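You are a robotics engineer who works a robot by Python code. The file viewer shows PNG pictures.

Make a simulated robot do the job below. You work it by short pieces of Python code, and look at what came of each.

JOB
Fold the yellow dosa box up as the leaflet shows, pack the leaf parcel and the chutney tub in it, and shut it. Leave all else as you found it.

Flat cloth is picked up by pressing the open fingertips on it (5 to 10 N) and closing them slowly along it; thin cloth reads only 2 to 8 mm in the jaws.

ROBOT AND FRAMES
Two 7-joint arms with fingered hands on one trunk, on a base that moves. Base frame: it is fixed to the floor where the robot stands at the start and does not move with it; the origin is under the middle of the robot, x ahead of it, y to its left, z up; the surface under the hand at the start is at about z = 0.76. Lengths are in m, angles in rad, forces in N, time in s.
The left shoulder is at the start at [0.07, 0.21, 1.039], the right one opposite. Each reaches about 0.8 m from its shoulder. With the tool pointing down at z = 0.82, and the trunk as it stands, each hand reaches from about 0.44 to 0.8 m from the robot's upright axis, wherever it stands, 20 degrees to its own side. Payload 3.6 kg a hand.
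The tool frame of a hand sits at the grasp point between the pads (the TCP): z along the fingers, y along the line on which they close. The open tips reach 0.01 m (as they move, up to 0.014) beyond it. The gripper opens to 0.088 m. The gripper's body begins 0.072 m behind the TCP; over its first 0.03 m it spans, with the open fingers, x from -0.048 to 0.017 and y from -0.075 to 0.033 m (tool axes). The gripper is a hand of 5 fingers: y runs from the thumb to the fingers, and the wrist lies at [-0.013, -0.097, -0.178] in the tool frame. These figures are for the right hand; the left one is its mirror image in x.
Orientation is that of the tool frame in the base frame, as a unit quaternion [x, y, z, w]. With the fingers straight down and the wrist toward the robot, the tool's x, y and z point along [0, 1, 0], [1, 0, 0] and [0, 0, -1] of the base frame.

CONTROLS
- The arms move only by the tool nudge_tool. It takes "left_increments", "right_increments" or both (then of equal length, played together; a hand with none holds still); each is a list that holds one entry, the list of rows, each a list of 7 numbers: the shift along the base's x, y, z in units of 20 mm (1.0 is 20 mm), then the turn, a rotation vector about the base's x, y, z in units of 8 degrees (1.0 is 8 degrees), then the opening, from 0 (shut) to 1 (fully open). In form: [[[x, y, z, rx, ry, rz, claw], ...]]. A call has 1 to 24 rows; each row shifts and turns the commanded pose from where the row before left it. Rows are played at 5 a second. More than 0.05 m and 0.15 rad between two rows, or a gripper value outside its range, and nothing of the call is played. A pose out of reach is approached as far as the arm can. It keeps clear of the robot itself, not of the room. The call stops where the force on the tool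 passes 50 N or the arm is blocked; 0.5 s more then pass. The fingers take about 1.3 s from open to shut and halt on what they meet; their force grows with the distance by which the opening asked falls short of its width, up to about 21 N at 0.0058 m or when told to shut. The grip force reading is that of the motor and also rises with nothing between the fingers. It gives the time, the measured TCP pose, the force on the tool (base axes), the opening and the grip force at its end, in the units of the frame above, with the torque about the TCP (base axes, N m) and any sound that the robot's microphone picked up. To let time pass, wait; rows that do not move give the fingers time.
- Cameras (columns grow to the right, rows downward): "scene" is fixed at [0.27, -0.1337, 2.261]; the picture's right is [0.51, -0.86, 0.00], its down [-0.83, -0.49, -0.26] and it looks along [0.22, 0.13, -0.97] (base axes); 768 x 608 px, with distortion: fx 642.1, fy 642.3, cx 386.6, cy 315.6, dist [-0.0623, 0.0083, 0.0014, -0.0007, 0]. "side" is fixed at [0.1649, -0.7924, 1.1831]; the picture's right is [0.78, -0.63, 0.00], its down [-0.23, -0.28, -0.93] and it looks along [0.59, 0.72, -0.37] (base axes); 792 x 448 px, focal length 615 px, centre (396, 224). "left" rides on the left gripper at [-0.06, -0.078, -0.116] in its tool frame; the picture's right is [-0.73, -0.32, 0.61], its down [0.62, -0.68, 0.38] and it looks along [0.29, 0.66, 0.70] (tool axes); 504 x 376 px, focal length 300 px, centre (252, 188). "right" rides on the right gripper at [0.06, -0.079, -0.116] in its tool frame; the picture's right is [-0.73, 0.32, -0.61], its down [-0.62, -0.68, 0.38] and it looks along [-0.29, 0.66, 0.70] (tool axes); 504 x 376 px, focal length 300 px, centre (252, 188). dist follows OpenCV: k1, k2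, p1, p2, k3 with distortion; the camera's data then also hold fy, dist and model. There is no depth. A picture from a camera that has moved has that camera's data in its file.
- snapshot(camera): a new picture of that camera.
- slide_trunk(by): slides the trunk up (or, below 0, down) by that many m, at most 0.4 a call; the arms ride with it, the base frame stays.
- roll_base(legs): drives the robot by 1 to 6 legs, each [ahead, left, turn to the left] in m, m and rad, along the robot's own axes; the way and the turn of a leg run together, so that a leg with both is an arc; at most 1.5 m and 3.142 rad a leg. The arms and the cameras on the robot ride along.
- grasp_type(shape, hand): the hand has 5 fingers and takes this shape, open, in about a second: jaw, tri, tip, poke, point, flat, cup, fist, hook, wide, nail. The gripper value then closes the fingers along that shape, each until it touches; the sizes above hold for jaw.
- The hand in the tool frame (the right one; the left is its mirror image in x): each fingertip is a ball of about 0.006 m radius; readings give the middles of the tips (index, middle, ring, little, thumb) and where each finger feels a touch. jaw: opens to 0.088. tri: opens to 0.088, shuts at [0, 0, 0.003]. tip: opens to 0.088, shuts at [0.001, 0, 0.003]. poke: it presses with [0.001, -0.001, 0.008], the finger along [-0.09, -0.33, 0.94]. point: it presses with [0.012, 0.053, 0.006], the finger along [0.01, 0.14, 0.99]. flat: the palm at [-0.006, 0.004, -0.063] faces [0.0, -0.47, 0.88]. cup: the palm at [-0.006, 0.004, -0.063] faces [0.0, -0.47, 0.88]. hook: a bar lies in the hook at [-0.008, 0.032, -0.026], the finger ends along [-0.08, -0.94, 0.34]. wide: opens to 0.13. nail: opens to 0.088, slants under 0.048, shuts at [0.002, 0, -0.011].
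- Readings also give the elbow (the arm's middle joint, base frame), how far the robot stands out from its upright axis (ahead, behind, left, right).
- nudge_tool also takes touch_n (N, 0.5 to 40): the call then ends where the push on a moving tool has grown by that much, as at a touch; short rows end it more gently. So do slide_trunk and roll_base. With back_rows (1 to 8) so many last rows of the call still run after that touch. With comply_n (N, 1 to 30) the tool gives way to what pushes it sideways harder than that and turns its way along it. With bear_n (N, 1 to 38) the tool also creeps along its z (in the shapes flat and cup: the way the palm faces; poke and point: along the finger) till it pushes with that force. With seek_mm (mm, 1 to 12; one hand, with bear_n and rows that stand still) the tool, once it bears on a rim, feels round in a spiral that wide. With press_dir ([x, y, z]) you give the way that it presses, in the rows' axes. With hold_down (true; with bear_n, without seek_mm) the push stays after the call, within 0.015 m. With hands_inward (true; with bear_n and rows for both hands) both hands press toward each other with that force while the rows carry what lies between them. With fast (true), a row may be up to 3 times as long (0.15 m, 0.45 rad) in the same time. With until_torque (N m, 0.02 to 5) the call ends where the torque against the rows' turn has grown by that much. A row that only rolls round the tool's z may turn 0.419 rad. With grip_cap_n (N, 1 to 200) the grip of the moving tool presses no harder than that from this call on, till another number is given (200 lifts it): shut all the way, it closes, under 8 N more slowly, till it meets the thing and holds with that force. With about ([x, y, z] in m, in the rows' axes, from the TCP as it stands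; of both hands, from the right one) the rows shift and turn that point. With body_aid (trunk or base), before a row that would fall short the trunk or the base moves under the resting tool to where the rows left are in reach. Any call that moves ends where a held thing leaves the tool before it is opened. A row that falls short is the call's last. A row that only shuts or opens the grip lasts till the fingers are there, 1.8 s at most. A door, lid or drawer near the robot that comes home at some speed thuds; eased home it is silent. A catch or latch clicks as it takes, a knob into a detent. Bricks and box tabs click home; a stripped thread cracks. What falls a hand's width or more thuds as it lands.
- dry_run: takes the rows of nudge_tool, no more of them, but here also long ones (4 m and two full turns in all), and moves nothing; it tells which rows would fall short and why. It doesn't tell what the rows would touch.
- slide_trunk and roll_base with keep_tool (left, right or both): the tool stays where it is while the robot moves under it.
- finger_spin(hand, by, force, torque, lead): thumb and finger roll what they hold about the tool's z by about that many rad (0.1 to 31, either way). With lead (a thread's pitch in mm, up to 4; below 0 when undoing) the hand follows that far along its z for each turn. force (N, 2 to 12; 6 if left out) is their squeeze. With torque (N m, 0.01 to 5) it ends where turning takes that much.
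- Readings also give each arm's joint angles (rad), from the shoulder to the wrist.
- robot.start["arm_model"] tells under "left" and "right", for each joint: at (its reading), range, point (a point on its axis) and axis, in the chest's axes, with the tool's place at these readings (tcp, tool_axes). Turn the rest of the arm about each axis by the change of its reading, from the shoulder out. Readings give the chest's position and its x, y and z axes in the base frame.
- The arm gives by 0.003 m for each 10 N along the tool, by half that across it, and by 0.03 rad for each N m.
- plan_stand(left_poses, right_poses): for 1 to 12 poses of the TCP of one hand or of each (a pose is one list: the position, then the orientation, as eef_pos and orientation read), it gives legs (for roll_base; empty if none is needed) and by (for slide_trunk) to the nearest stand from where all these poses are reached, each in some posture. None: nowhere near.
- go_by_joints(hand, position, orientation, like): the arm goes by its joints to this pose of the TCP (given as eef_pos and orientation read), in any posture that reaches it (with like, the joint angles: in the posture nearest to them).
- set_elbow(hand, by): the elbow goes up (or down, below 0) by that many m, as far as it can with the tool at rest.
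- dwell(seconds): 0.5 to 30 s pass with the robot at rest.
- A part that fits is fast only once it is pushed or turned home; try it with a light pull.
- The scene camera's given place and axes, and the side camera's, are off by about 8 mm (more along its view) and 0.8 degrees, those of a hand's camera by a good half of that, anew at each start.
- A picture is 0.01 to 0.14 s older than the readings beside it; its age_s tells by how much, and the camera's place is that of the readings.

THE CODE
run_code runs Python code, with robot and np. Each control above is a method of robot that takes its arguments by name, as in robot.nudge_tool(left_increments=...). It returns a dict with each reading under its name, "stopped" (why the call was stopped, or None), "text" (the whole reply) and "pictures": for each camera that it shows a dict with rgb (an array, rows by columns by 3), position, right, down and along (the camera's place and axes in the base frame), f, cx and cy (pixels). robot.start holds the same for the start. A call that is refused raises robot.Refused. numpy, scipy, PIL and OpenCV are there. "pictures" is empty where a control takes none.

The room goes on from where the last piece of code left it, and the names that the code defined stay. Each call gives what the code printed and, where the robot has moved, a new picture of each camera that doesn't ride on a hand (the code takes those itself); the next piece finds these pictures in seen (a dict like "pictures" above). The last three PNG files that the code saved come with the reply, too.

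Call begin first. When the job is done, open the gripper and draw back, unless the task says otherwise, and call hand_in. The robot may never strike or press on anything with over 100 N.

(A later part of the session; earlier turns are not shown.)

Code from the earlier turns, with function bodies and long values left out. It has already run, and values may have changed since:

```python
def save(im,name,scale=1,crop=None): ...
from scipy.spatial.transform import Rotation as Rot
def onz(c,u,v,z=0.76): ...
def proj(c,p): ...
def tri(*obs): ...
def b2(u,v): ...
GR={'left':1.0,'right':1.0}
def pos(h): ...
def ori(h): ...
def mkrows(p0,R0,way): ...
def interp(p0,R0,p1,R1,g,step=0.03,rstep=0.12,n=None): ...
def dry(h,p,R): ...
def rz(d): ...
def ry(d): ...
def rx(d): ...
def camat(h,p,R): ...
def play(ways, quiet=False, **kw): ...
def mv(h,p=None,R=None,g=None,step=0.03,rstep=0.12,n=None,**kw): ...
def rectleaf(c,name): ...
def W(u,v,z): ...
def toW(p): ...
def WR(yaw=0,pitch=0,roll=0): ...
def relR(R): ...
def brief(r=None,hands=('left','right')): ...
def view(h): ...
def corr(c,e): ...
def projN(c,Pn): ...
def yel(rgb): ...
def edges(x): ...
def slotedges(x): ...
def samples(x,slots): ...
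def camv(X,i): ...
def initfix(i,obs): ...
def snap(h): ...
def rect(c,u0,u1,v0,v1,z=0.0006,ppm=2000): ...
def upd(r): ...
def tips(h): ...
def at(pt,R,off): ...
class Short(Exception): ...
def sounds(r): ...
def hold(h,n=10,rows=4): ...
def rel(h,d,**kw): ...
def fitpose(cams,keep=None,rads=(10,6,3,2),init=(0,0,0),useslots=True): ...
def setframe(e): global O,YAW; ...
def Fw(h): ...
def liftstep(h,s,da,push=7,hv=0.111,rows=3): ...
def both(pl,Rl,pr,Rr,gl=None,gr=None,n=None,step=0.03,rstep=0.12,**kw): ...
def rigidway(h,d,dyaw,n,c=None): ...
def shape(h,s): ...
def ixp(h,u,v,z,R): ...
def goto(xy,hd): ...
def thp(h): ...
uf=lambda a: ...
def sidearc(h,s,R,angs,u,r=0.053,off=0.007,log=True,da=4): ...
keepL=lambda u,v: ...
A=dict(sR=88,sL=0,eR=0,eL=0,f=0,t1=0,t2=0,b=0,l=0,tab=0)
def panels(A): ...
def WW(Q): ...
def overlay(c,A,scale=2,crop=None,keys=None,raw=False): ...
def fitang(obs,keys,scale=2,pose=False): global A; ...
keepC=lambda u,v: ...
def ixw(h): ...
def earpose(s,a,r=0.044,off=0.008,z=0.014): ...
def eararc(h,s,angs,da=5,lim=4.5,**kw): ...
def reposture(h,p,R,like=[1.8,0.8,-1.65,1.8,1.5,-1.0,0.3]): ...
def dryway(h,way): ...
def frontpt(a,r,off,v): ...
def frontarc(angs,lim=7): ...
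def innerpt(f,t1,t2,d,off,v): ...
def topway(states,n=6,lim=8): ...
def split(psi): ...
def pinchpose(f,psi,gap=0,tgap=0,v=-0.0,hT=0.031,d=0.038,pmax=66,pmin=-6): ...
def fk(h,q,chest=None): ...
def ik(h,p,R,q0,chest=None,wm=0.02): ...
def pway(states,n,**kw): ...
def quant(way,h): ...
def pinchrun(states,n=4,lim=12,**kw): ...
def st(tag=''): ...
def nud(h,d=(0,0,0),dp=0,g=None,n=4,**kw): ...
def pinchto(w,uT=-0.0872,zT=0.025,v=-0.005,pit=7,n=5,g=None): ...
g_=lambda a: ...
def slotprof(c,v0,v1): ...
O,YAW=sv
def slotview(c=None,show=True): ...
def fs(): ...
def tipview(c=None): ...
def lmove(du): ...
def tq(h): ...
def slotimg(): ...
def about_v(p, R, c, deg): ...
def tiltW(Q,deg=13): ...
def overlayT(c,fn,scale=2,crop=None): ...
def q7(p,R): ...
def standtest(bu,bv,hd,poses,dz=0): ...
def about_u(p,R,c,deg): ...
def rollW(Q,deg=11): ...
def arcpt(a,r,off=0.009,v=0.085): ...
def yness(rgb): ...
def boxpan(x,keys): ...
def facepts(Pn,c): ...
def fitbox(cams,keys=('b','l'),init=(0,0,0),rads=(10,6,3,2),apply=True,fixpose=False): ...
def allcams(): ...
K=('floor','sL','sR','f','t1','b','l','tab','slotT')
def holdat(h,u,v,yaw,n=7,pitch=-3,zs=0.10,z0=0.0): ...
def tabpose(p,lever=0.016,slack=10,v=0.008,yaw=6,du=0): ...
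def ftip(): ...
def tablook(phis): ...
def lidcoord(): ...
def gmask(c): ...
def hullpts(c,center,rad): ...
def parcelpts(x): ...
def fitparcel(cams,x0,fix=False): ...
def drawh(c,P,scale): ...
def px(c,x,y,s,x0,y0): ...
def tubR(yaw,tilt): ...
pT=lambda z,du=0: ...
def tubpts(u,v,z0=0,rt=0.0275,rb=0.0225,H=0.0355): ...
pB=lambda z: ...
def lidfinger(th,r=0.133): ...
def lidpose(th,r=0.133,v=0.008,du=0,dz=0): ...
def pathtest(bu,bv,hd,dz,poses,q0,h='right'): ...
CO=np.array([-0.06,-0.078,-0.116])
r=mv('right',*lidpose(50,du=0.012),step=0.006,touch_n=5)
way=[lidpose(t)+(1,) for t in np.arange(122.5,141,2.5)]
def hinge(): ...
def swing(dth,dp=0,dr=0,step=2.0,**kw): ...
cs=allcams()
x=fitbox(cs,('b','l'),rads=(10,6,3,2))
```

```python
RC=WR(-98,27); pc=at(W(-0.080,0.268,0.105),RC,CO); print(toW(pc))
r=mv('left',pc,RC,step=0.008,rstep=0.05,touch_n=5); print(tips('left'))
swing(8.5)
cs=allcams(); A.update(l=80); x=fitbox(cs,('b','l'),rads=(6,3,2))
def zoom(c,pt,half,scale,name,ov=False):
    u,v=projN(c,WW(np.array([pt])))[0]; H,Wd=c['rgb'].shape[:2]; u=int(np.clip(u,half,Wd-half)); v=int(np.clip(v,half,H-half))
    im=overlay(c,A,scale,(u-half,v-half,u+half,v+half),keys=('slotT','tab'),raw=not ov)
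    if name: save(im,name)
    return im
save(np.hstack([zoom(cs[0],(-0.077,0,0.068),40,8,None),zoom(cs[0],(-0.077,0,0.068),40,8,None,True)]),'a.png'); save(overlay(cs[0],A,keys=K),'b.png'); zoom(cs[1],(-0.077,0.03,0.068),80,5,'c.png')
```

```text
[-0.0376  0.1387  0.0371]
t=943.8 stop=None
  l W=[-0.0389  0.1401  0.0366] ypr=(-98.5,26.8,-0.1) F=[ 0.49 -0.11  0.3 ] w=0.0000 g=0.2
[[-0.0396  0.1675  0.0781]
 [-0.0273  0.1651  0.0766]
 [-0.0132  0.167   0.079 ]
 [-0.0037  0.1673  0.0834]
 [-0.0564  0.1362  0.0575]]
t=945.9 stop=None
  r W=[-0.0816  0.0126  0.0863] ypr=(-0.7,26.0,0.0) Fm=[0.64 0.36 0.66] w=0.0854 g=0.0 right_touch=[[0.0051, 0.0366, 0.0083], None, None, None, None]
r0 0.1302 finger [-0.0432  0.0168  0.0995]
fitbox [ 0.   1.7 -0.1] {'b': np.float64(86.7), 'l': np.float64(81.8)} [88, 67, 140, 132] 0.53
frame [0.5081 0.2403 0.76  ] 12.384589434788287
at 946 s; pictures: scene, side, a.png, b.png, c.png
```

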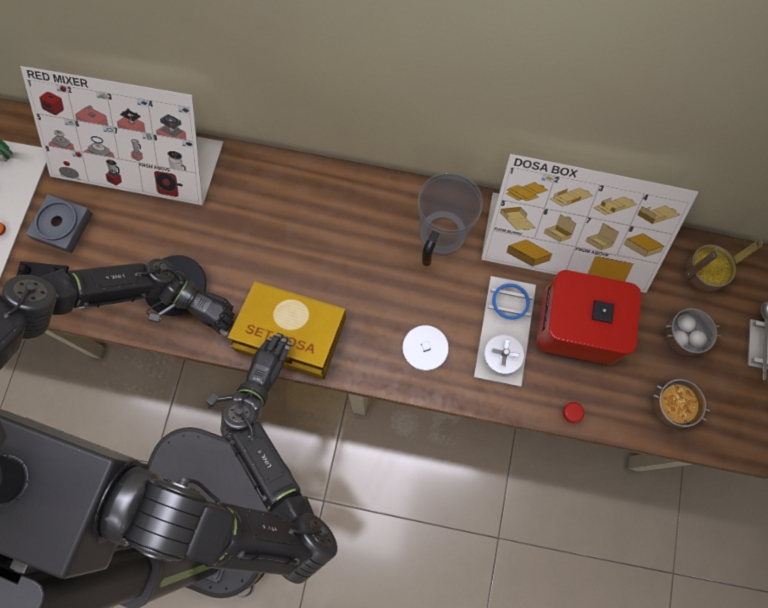

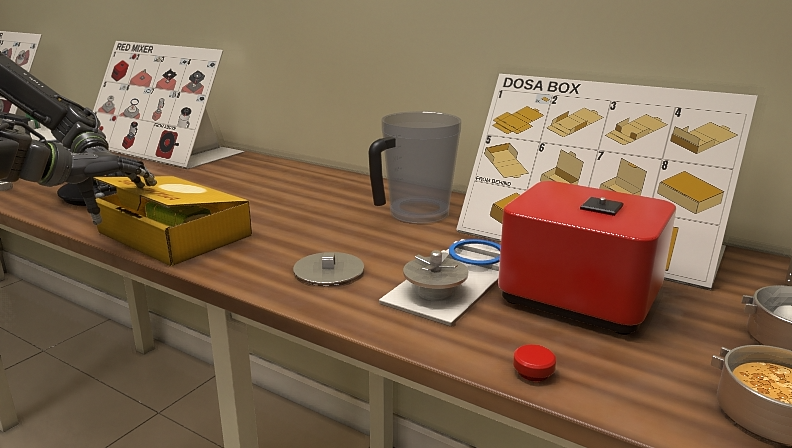

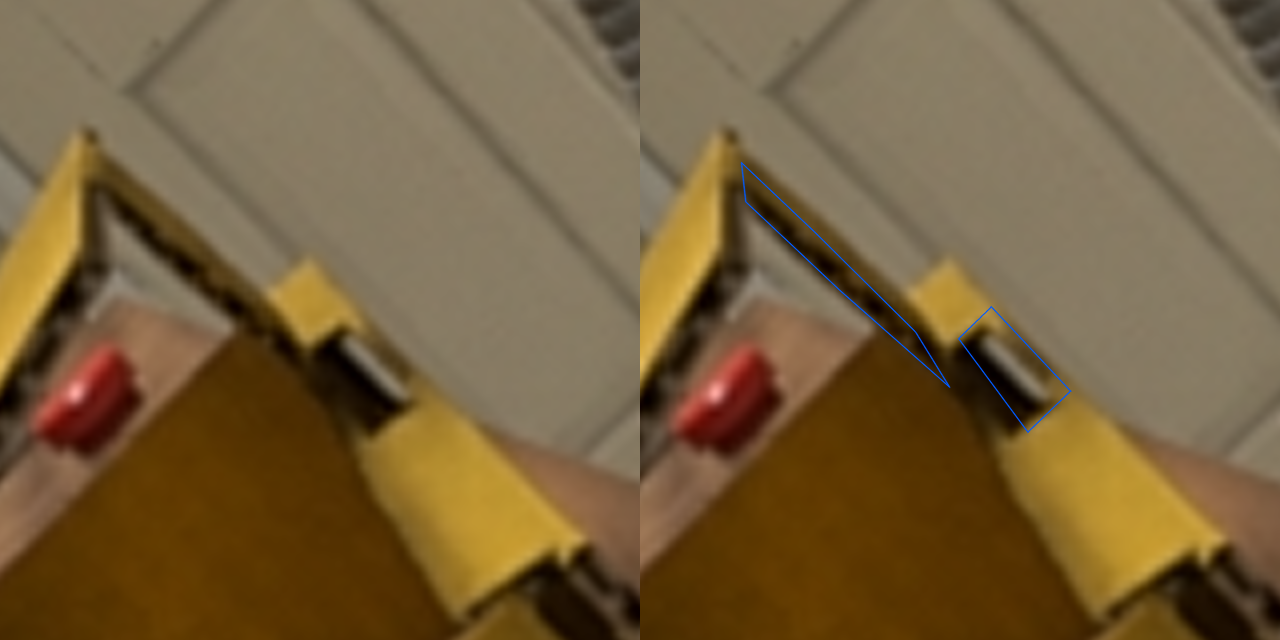

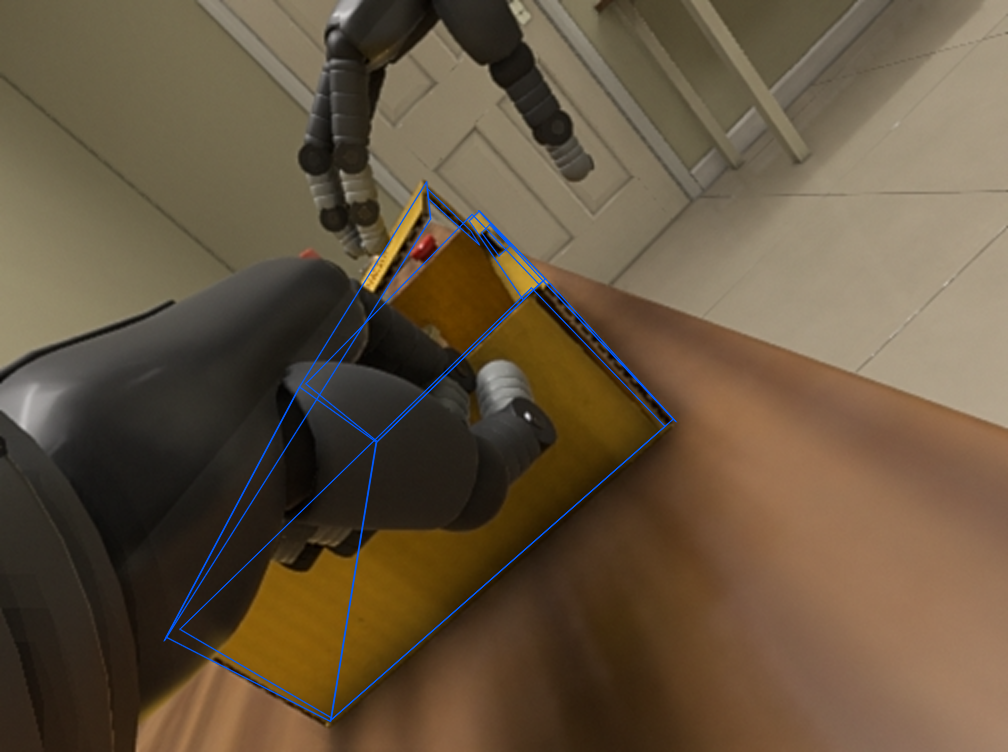

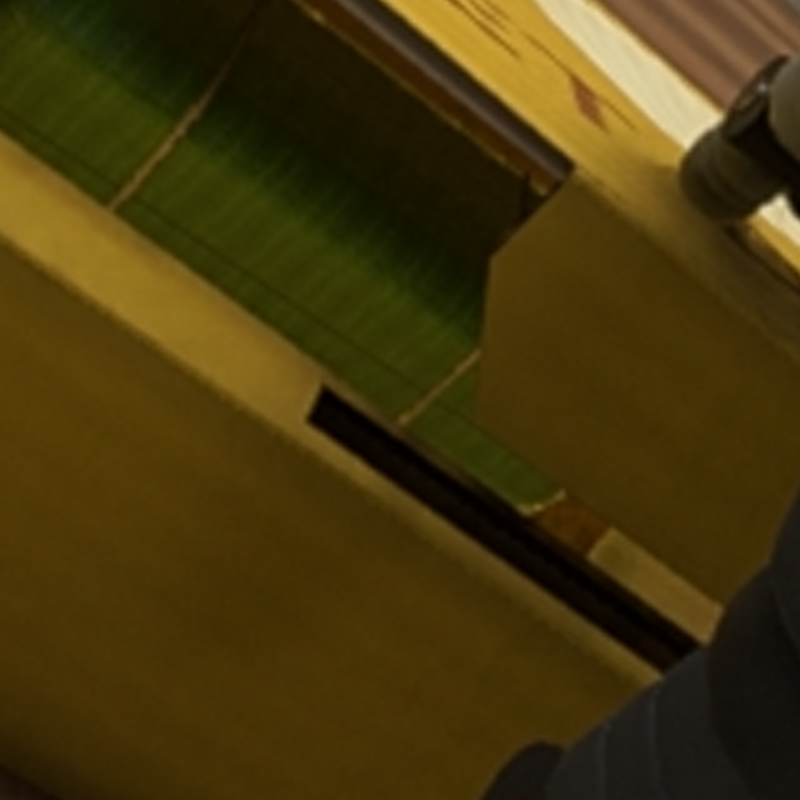

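```python
swing(0.3,dp=12,dr=0.0,step=0.03)
swing(0.01,dr=0.004,step=0.002)
cs=allcams(); x=fitbox(cs,('b','l'),rads=(6,3,2)); print(panels(A)['tab'][2],tips('right'))
save(np.hstack([zoom(cs[0],(-0.077,0,0.068),40,8,None),zoom(cs[0],(-0.077,0,0.068),40,8,None,True)]),'a.png'); save(overlay(cs[0],A,keys=K,raw=True),'b.png'); zoom(cs[1],(-0.077,0.03,0.068),80,5,'c.png')
```

```text
t=949.0 stop=None
  r W=[-0.0779  0.01    0.0789] ypr=(-0.7,38.4,0.1) Fm=[0.56 0.02 0.46] w=0.0850 g=0.1 right_touch=[[0.0051, 0.0396, 0.0066], None, None, None, None]
r0 0.1319 finger [-0.041   0.0144  0.1024]
t=950.7 stop=None
  r W=[-0.0824  0.0102  0.0807] ypr=(-0.7,38.4,0.1) Fm=[ 0.61 -0.17  0.59] w=0.0849 g=0.0 right_touch=[[0.0047, 0.0365, 0.0071], None, None, None, None]
r0 0.1305 finger [-0.0485  0.0143  0.1025]
fitbox [ 1.3 -0.8 -0.2] {'b': np.float64(87.7), 'l': np.float64(80.2)} [82, 65, 114, 141] 0.53
frame [0.5096 0.2399 0.76  ] 12.162098484857424
[-0.0729  0.024   0.0701] [[-0.0499  0.0149  0.1025]
 [-0.0421  0.0008  0.1093]
 [-0.0441 -0.013   0.1116]
 [-0.057  -0.0272  0.123 ]
 [-0.122   0.0116  0.0493]]
at 951 s; pictures: scene, side, a.png, b.png, c.png
```

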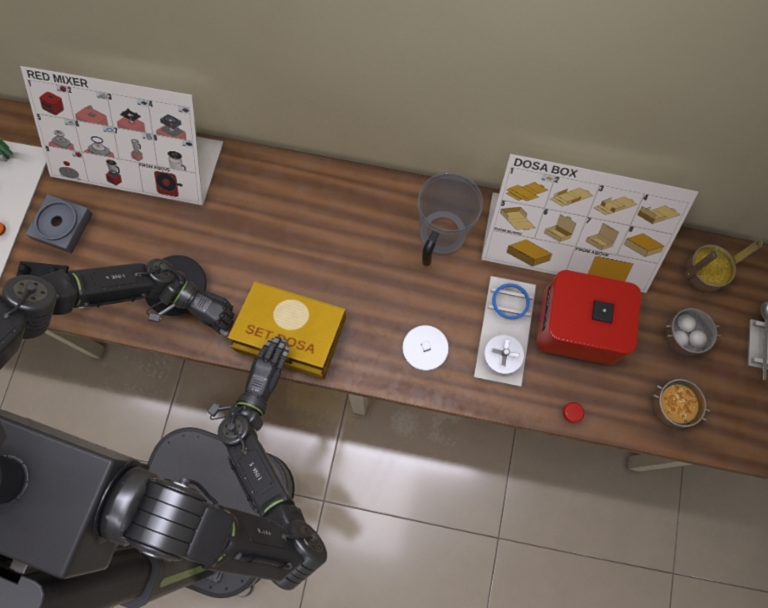

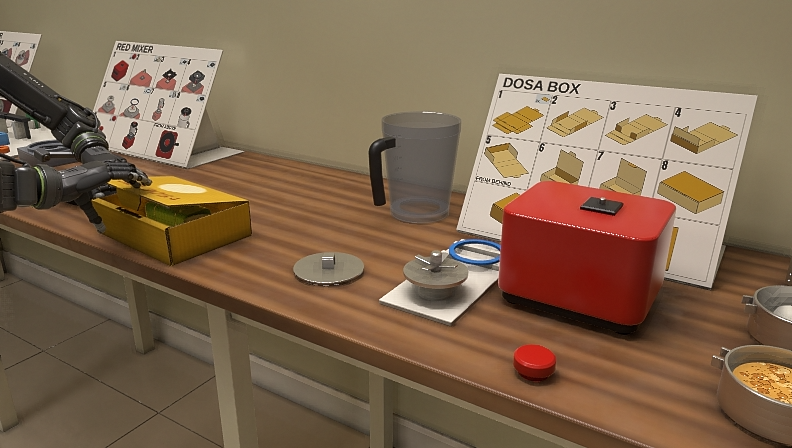

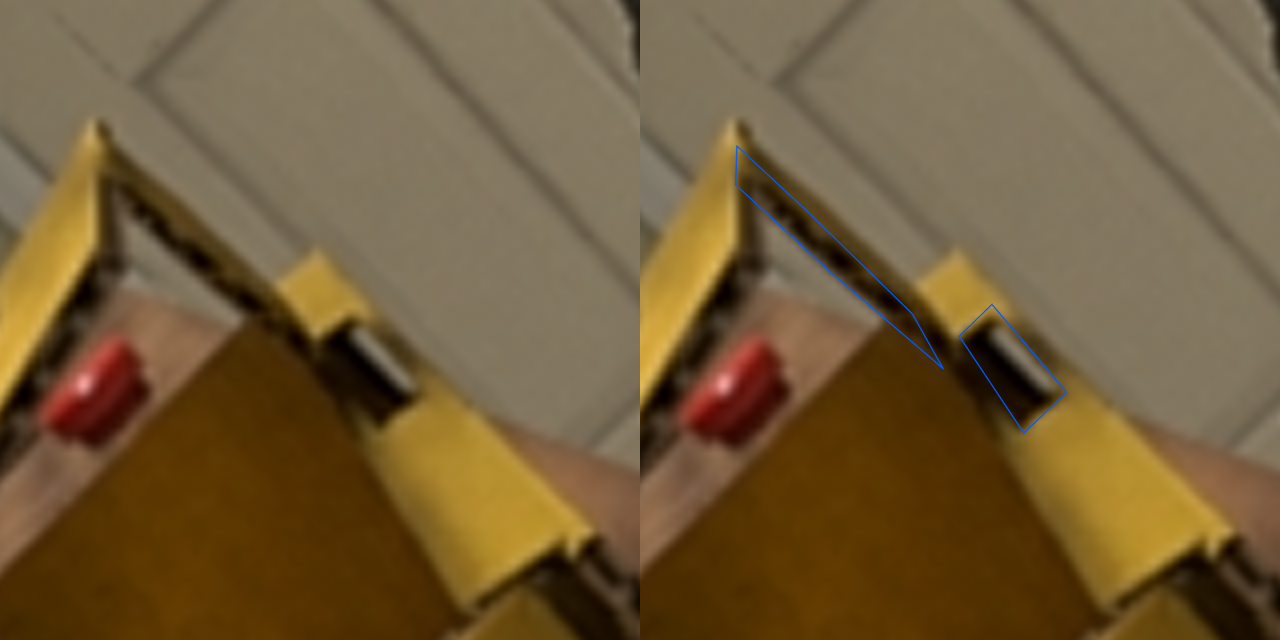

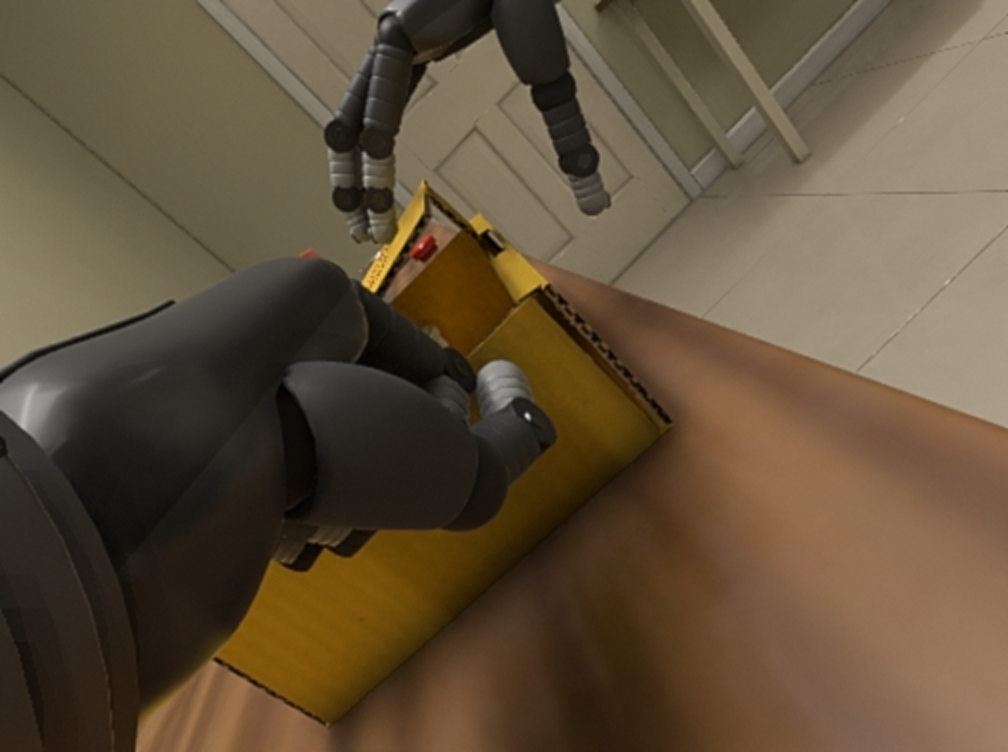

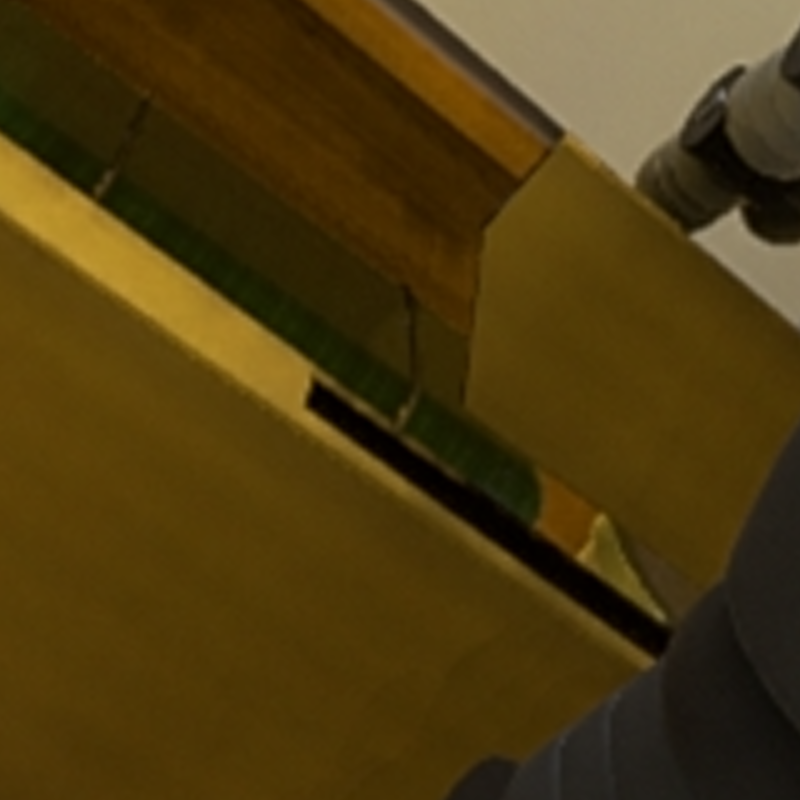

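```python
swing(3.5,dr=0.002,step=0.6)
cs=allcams(); A['l']+=2; x=fitbox(cs,('b','l'),rads=(6,3,2),apply=False); print(tips('right'))
save(np.hstack([zoom(cs[0],(-0.077,0,0.068),40,8,None),zoom(cs[0],(-0.077,0,0.068),40,8,None,True)]),'a.png'); zoom(cs[1],(-0.077,0.03,0.068),80,5,'c.png')
```

```text
t=952.9 stop=None
  r W=[-0.0871  0.0117  0.0715] ypr=(-0.5,38.4,0.1) Fm=[ 0.81 -0.32  1.97] w=0.0850 g=0.0 right_touch=[[0.0048, 0.038, 0.0071], None, None, None, None]
r0 0.138 finger [-0.052   0.0163  0.0947]
fitbox [-1.1  0.1  0.3] {'b': np.float64(86.8), 'l': np.float64(83.7)} [78, 51, 134, 143] 0.45
[[-0.052   0.0163  0.0947]
 [-0.0454  0.0019  0.1001]
 [-0.0474 -0.0119  0.1024]
 [-0.0603 -0.0261  0.1138]
 [-0.1253  0.0128  0.0401]]
at 953 s; pictures: scene, side, a.png, c.png
```

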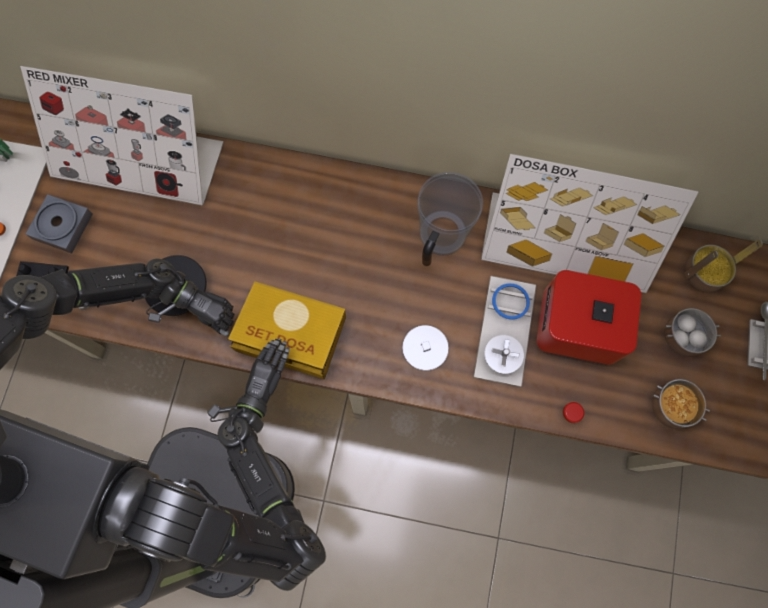

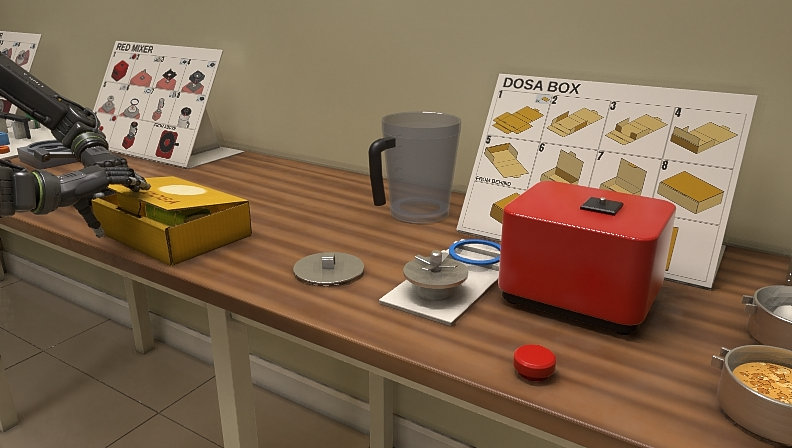

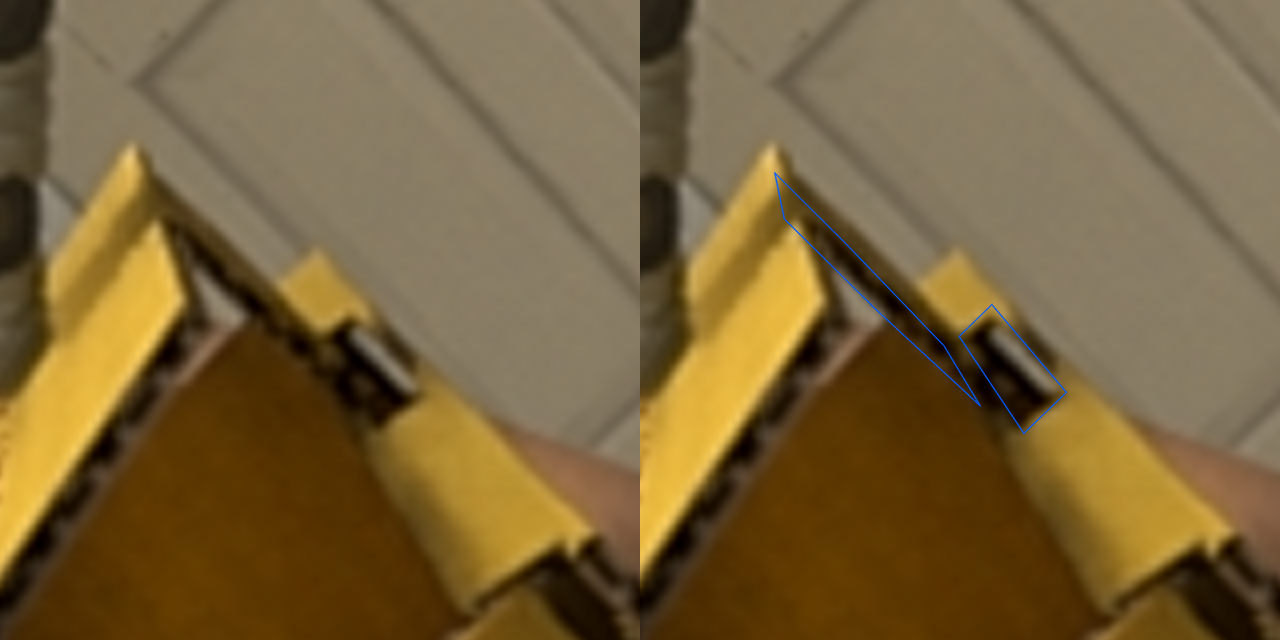

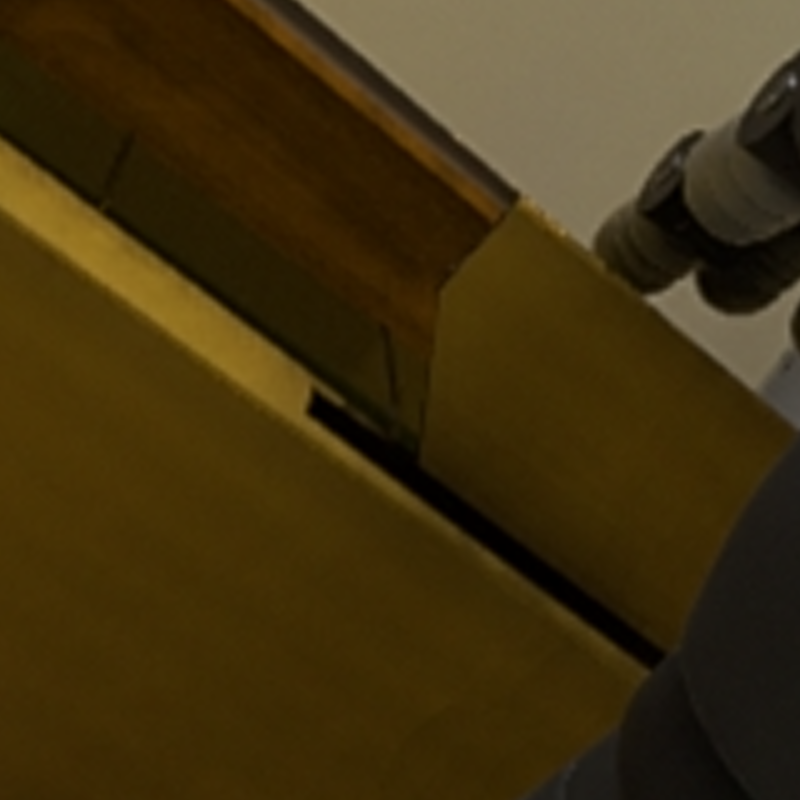

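```python
def slotshots(tag=''):
    cl,cr=snap('left'),snap('right'); return zoom(cl,(-0.077,0,0.068),40,6,None),zoom(cr,(-0.077,0.03,0.068),80,3,None)
ims=[]
nud('right',(0,0,-0.002),n=3); brief(hands=('right',)); ims.append(slotshots())
nud('right',(0.0045,0,0),n=5); brief(hands=('right',)); ims.append(slotshots())
save(np.vstack([np.hstack(x) for x in ims]),'a.png')
```

```text
t=954.7 stop=None
  r W=[-0.0885  0.0106  0.0702] ypr=(-0.4,38.7,0.2) Fm=[0.26 0.3  3.99] w=0.0850 g=0.0 right_touch=[[0.005, 0.04, 0.0059], None, None, None, None]
t=956.7 stop=None
  r W=[-0.0822  0.0095  0.0687] ypr=(-0.5,38.4,0.1) Fm=[0.43 0.14 0.67] w=0.0857 g=0.1 right_touch=[None, [-0.0096, 0.0462, 0.0075], None, None, None]
at 957 s; pictures: scene, side, a.png
```

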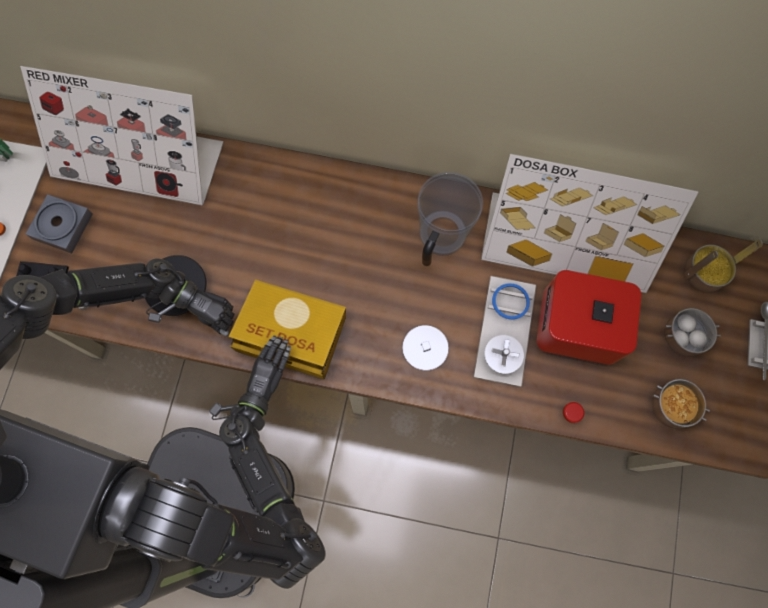

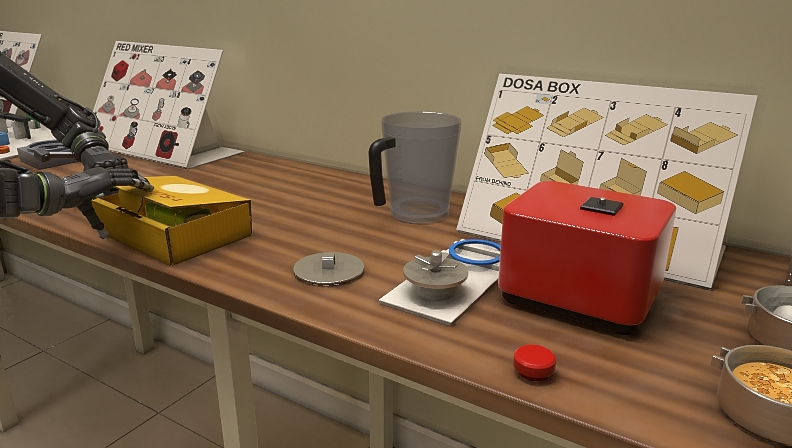

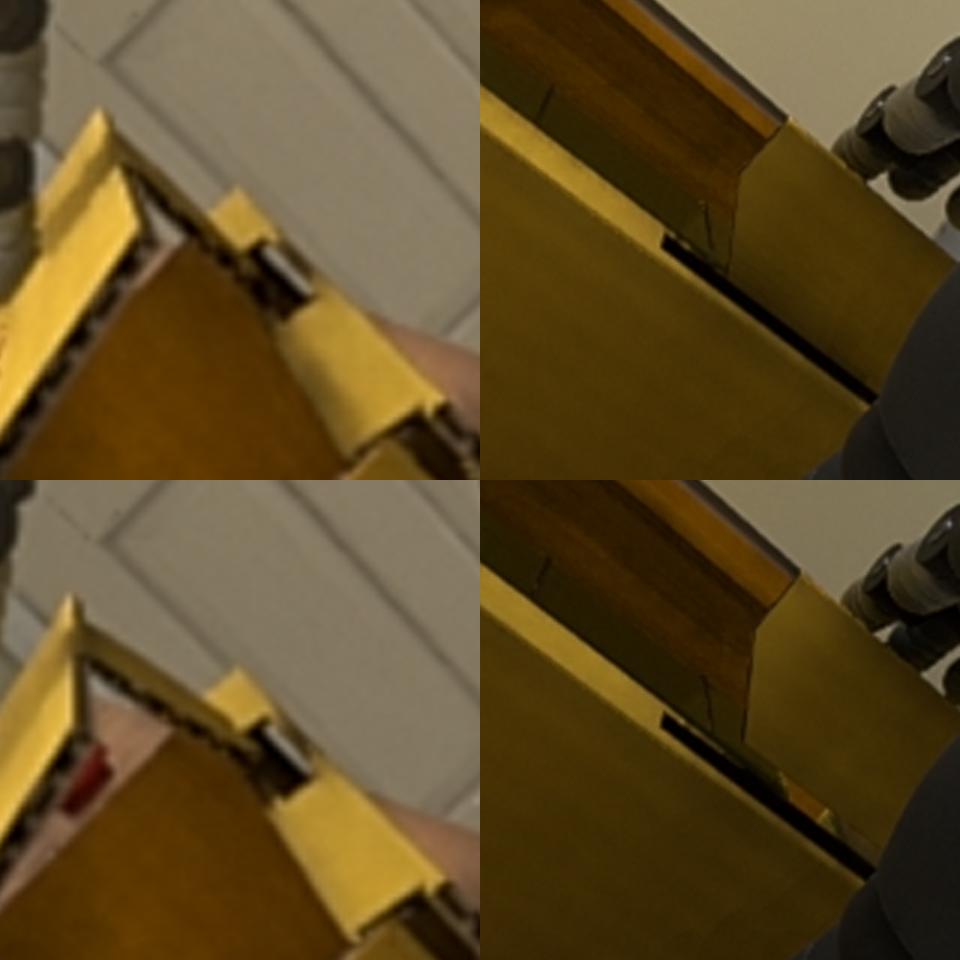

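```python
ims=[slotshots()]
nud('right',(-0.0025,0,0),n=3); brief(hands=('right',)); ims.append(slotshots())
save(np.vstack([np.hstack(x) for x in ims]),'a.png')
cs=allcams(); A.update(tab=86,b=85,l=84); x=fitbox(cs,('b','l'),rads=(6,3,2))
save(np.hstack([zoom(cs[0],(-0.077,0,0.068),40,8,None),zoom(cs[0],(-0.077,0,0.068),40,8,None,True)]),'b.png'); print(tips('right'),panels(A)['tab'][2])
```

```text
t=958.0 stop=None
  r W=[-0.0856  0.0105  0.0697] ypr=(-0.5,38.4,0.2) Fm=[-0.01  0.21  0.34] w=0.0855 g=0.0 right_touch=[None, [-0.0091, 0.046, 0.0064], None, None, None]
fitbox [-0.9 -1.   0.3] {'b': np.float64(84.3), 'l': np.float64(84.4)} [82, 73, 140, 134] 0.47
frame [0.5089 0.2387 0.76  ] 12.45395043757499
[[-0.045   0.0156  0.0989]
 [-0.0425  0.0028  0.0989]
 [-0.045  -0.012   0.1006]
 [-0.058  -0.0261  0.1119]
 [-0.1229  0.0132  0.0384]] [-0.0754  0.024   0.0687]
at 958 s; pictures: scene, side, a.png, b.png
```

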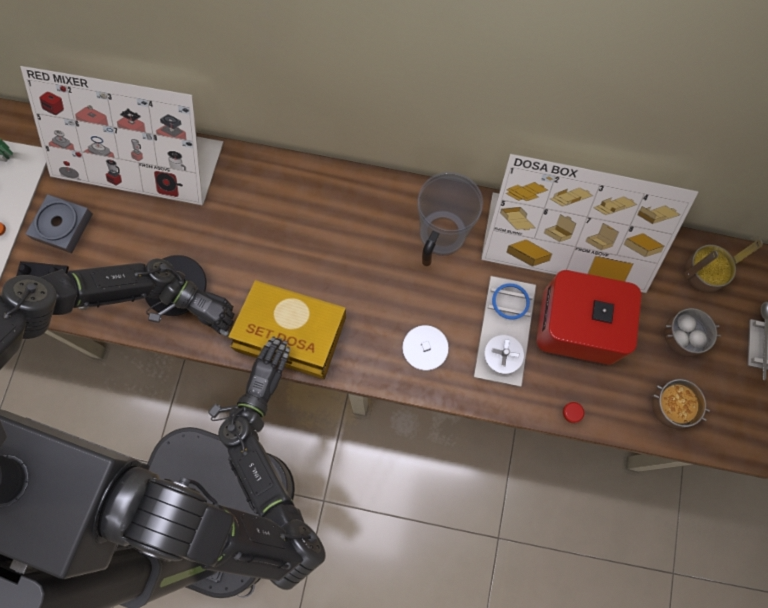

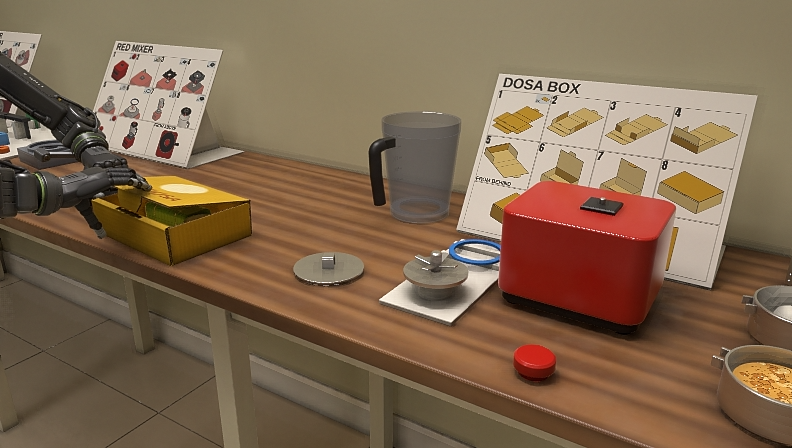

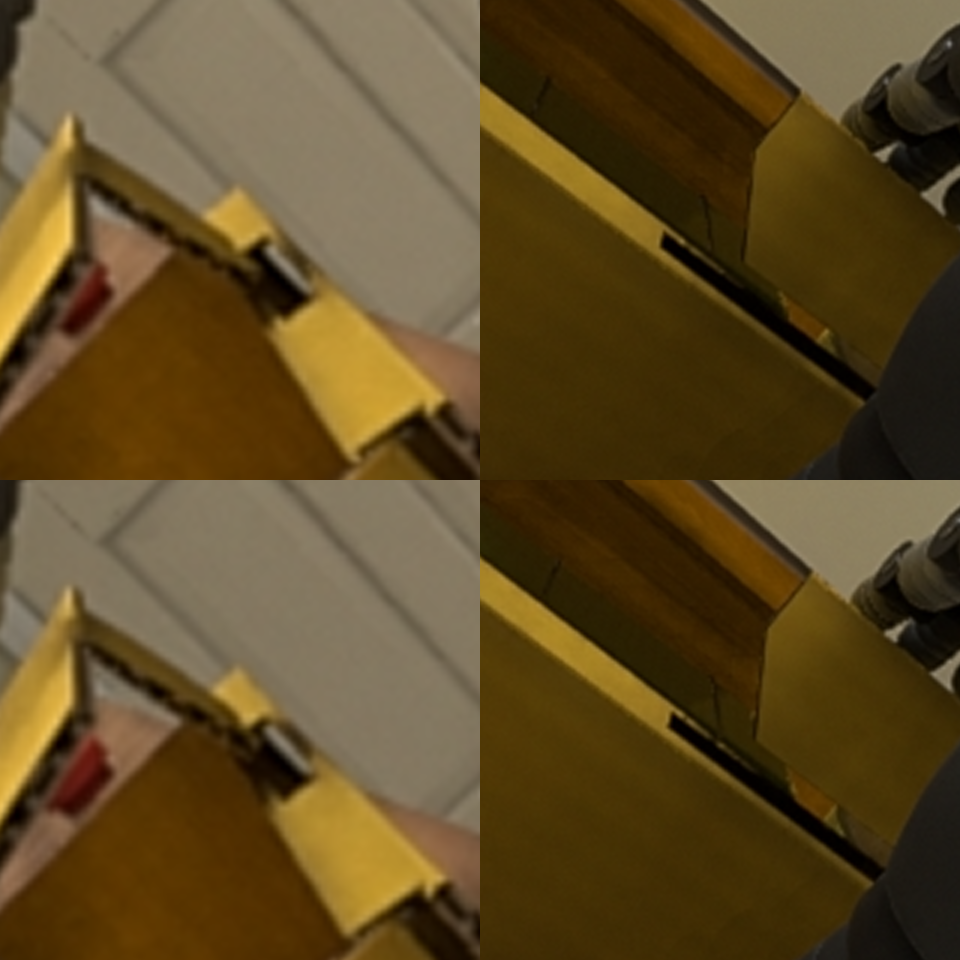

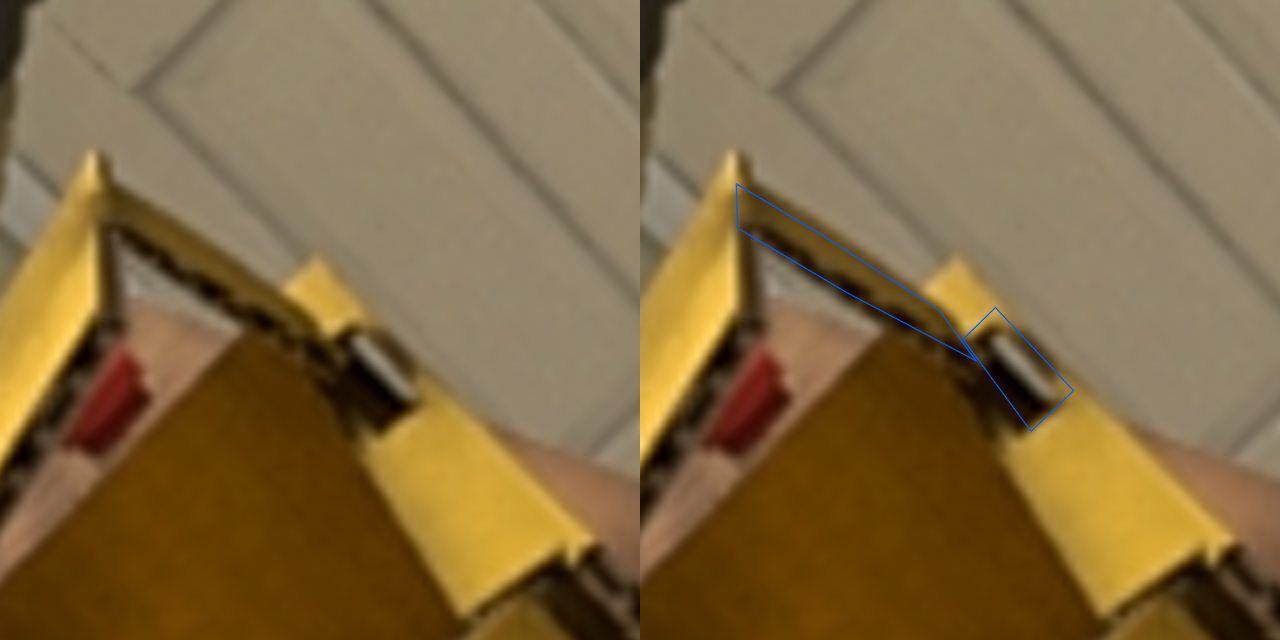

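```python
ims=[]
nud('right',(-0.0025,0,-0.003),n=3); brief(hands=('right',)); ims.append(slotshots())
nud('right',(-0.0015,0,-0.005),n=4); brief(hands=('right',)); ims.append(slotshots())
save(np.vstack([np.hstack(x) for x in ims]),'a.png')
```

```text
t=959.3 stop=None
  r W=[-0.0854  0.0118  0.0668] ypr=(-0.7,38.5,0.1) Fm=[0.11 0.08 0.41] w=0.0848 g=0.1 right_touch=[None, [-0.0095, 0.0468, 0.0077], None, None, None]
t=960.9 stop=None
  r W=[-0.0883  0.0125  0.0618] ypr=(-0.8,38.4,0.2) Fm=[-0.24 -0.17  0.8 ] w=0.0856 g=0.1 right_touch=[None, [-0.009, 0.0464, 0.0068], None, None, None]
at 961 s; pictures: scene, side, a.png
```

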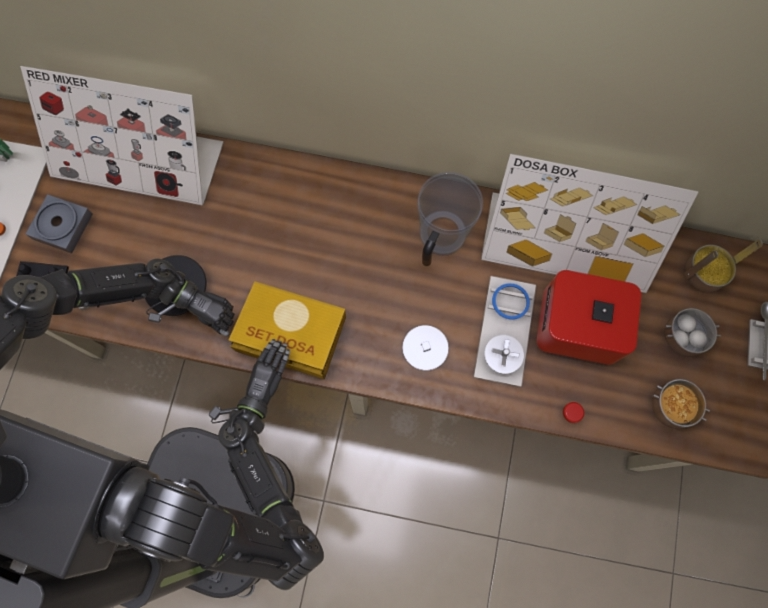

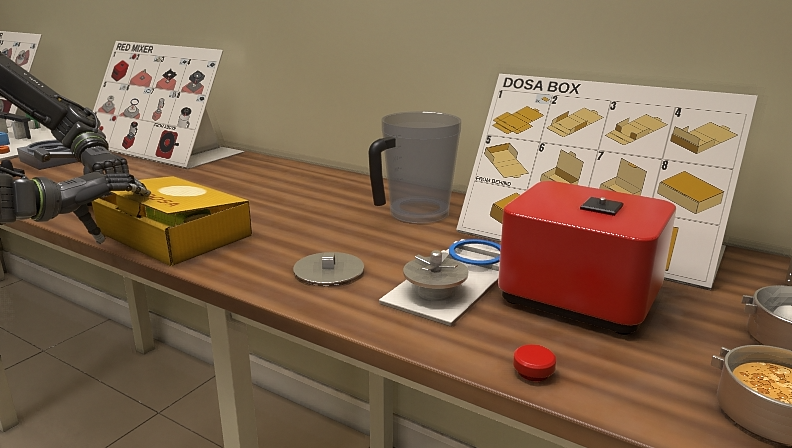

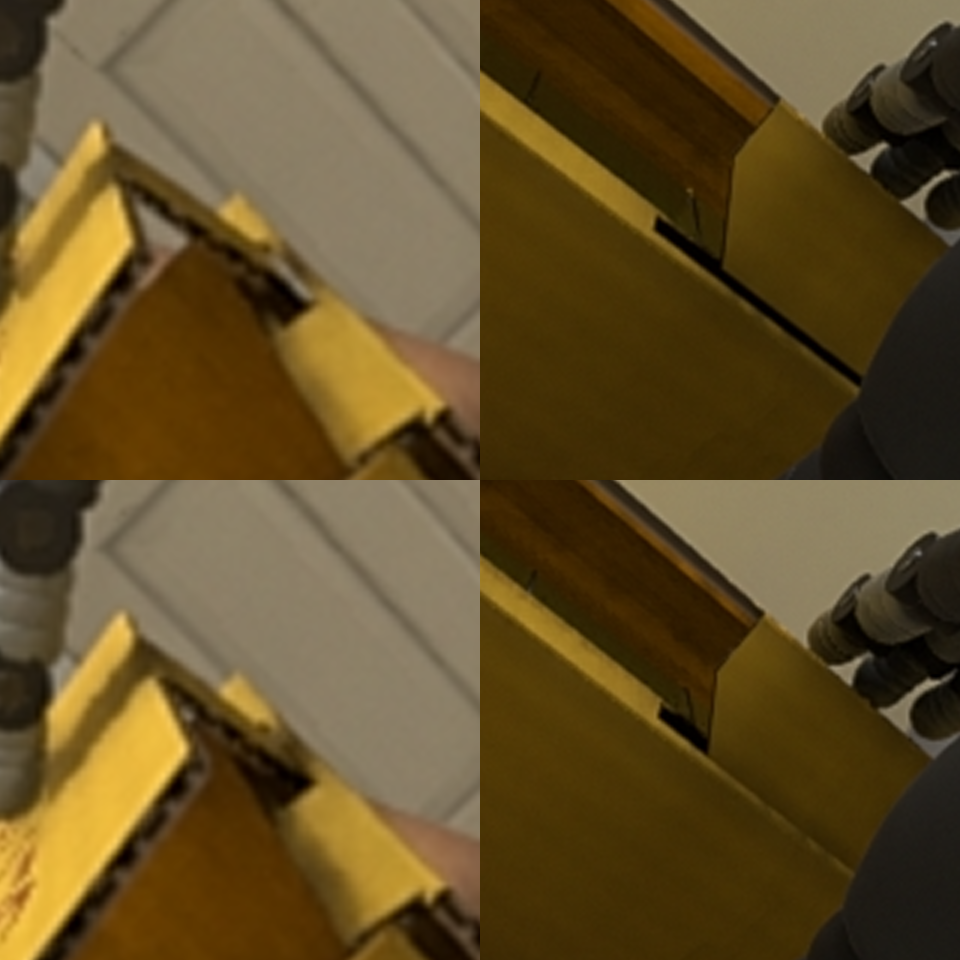

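```python
def pressway(dz,du=0,dp=0,n=8):
    f0=np.array(tips('right'))[1]; R0=ori('right'); off=R0.inv().apply(WW(f0)-pos('right')); way=[]
    for t in np.linspace(0,1,n+1)[1:]:
        R=Rot.from_rotvec(rz(YAW).apply([0,-np.radians(dp*t),0]))*R0; way.append((at(WW(f0+[du*t,0,dz*t]),R,off),R,GR['right']))
    return way
ims=[]
w=pressway(-0.010,-0.001,-8); play({'right':w+[w[-1]]*3}); print(tips('right')); ims.append(slotshots())
w=pressway(-0.008,-0.0005,-3); play({'right':w+[w[-1]]*3}); print(tips('right')); ims.append(slotshots())
save(np.vstack([np.hstack(x) for x in ims]),'a.png'); save(snap('left'),'b.png',2)
```

```text
t=963.2 stop=None
  r W=[-0.0926  0.0124  0.0582] ypr=(-0.6,30.5,-0.2) Fm=[-0.08  0.26  0.6 ] w=0.0856 g=0.0 right_touch=[None, [-0.0086, 0.0471, 0.0083], None, None, None]
[[-0.0494  0.0163  0.0816]
 [-0.0474  0.0038  0.0808]
 [-0.0491 -0.0112  0.0835]
 [-0.0603 -0.0253  0.0966]
 [-0.1348  0.0134  0.0324]]
   >> heard: click
t=966.0 stop=None
  r W=[-0.0928  0.0127  0.054 ] ypr=(-0.5,28.0,-0.1) Fm=[ 2.53 -0.5   5.92] w=0.0852 g=0.1 right_touch=[[0.0047, 0.0437, 0.0073], [-0.009, 0.0458, 0.008], None, None, None]
[[-0.0514  0.0169  0.0727]
 [-0.0487  0.003   0.0731]
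 [-0.0482 -0.0109  0.0773]
 [-0.0588 -0.025   0.0909]
 [-0.1362  0.0136  0.0301]]
at 966 s; pictures: scene, side, a.png, b.png
```

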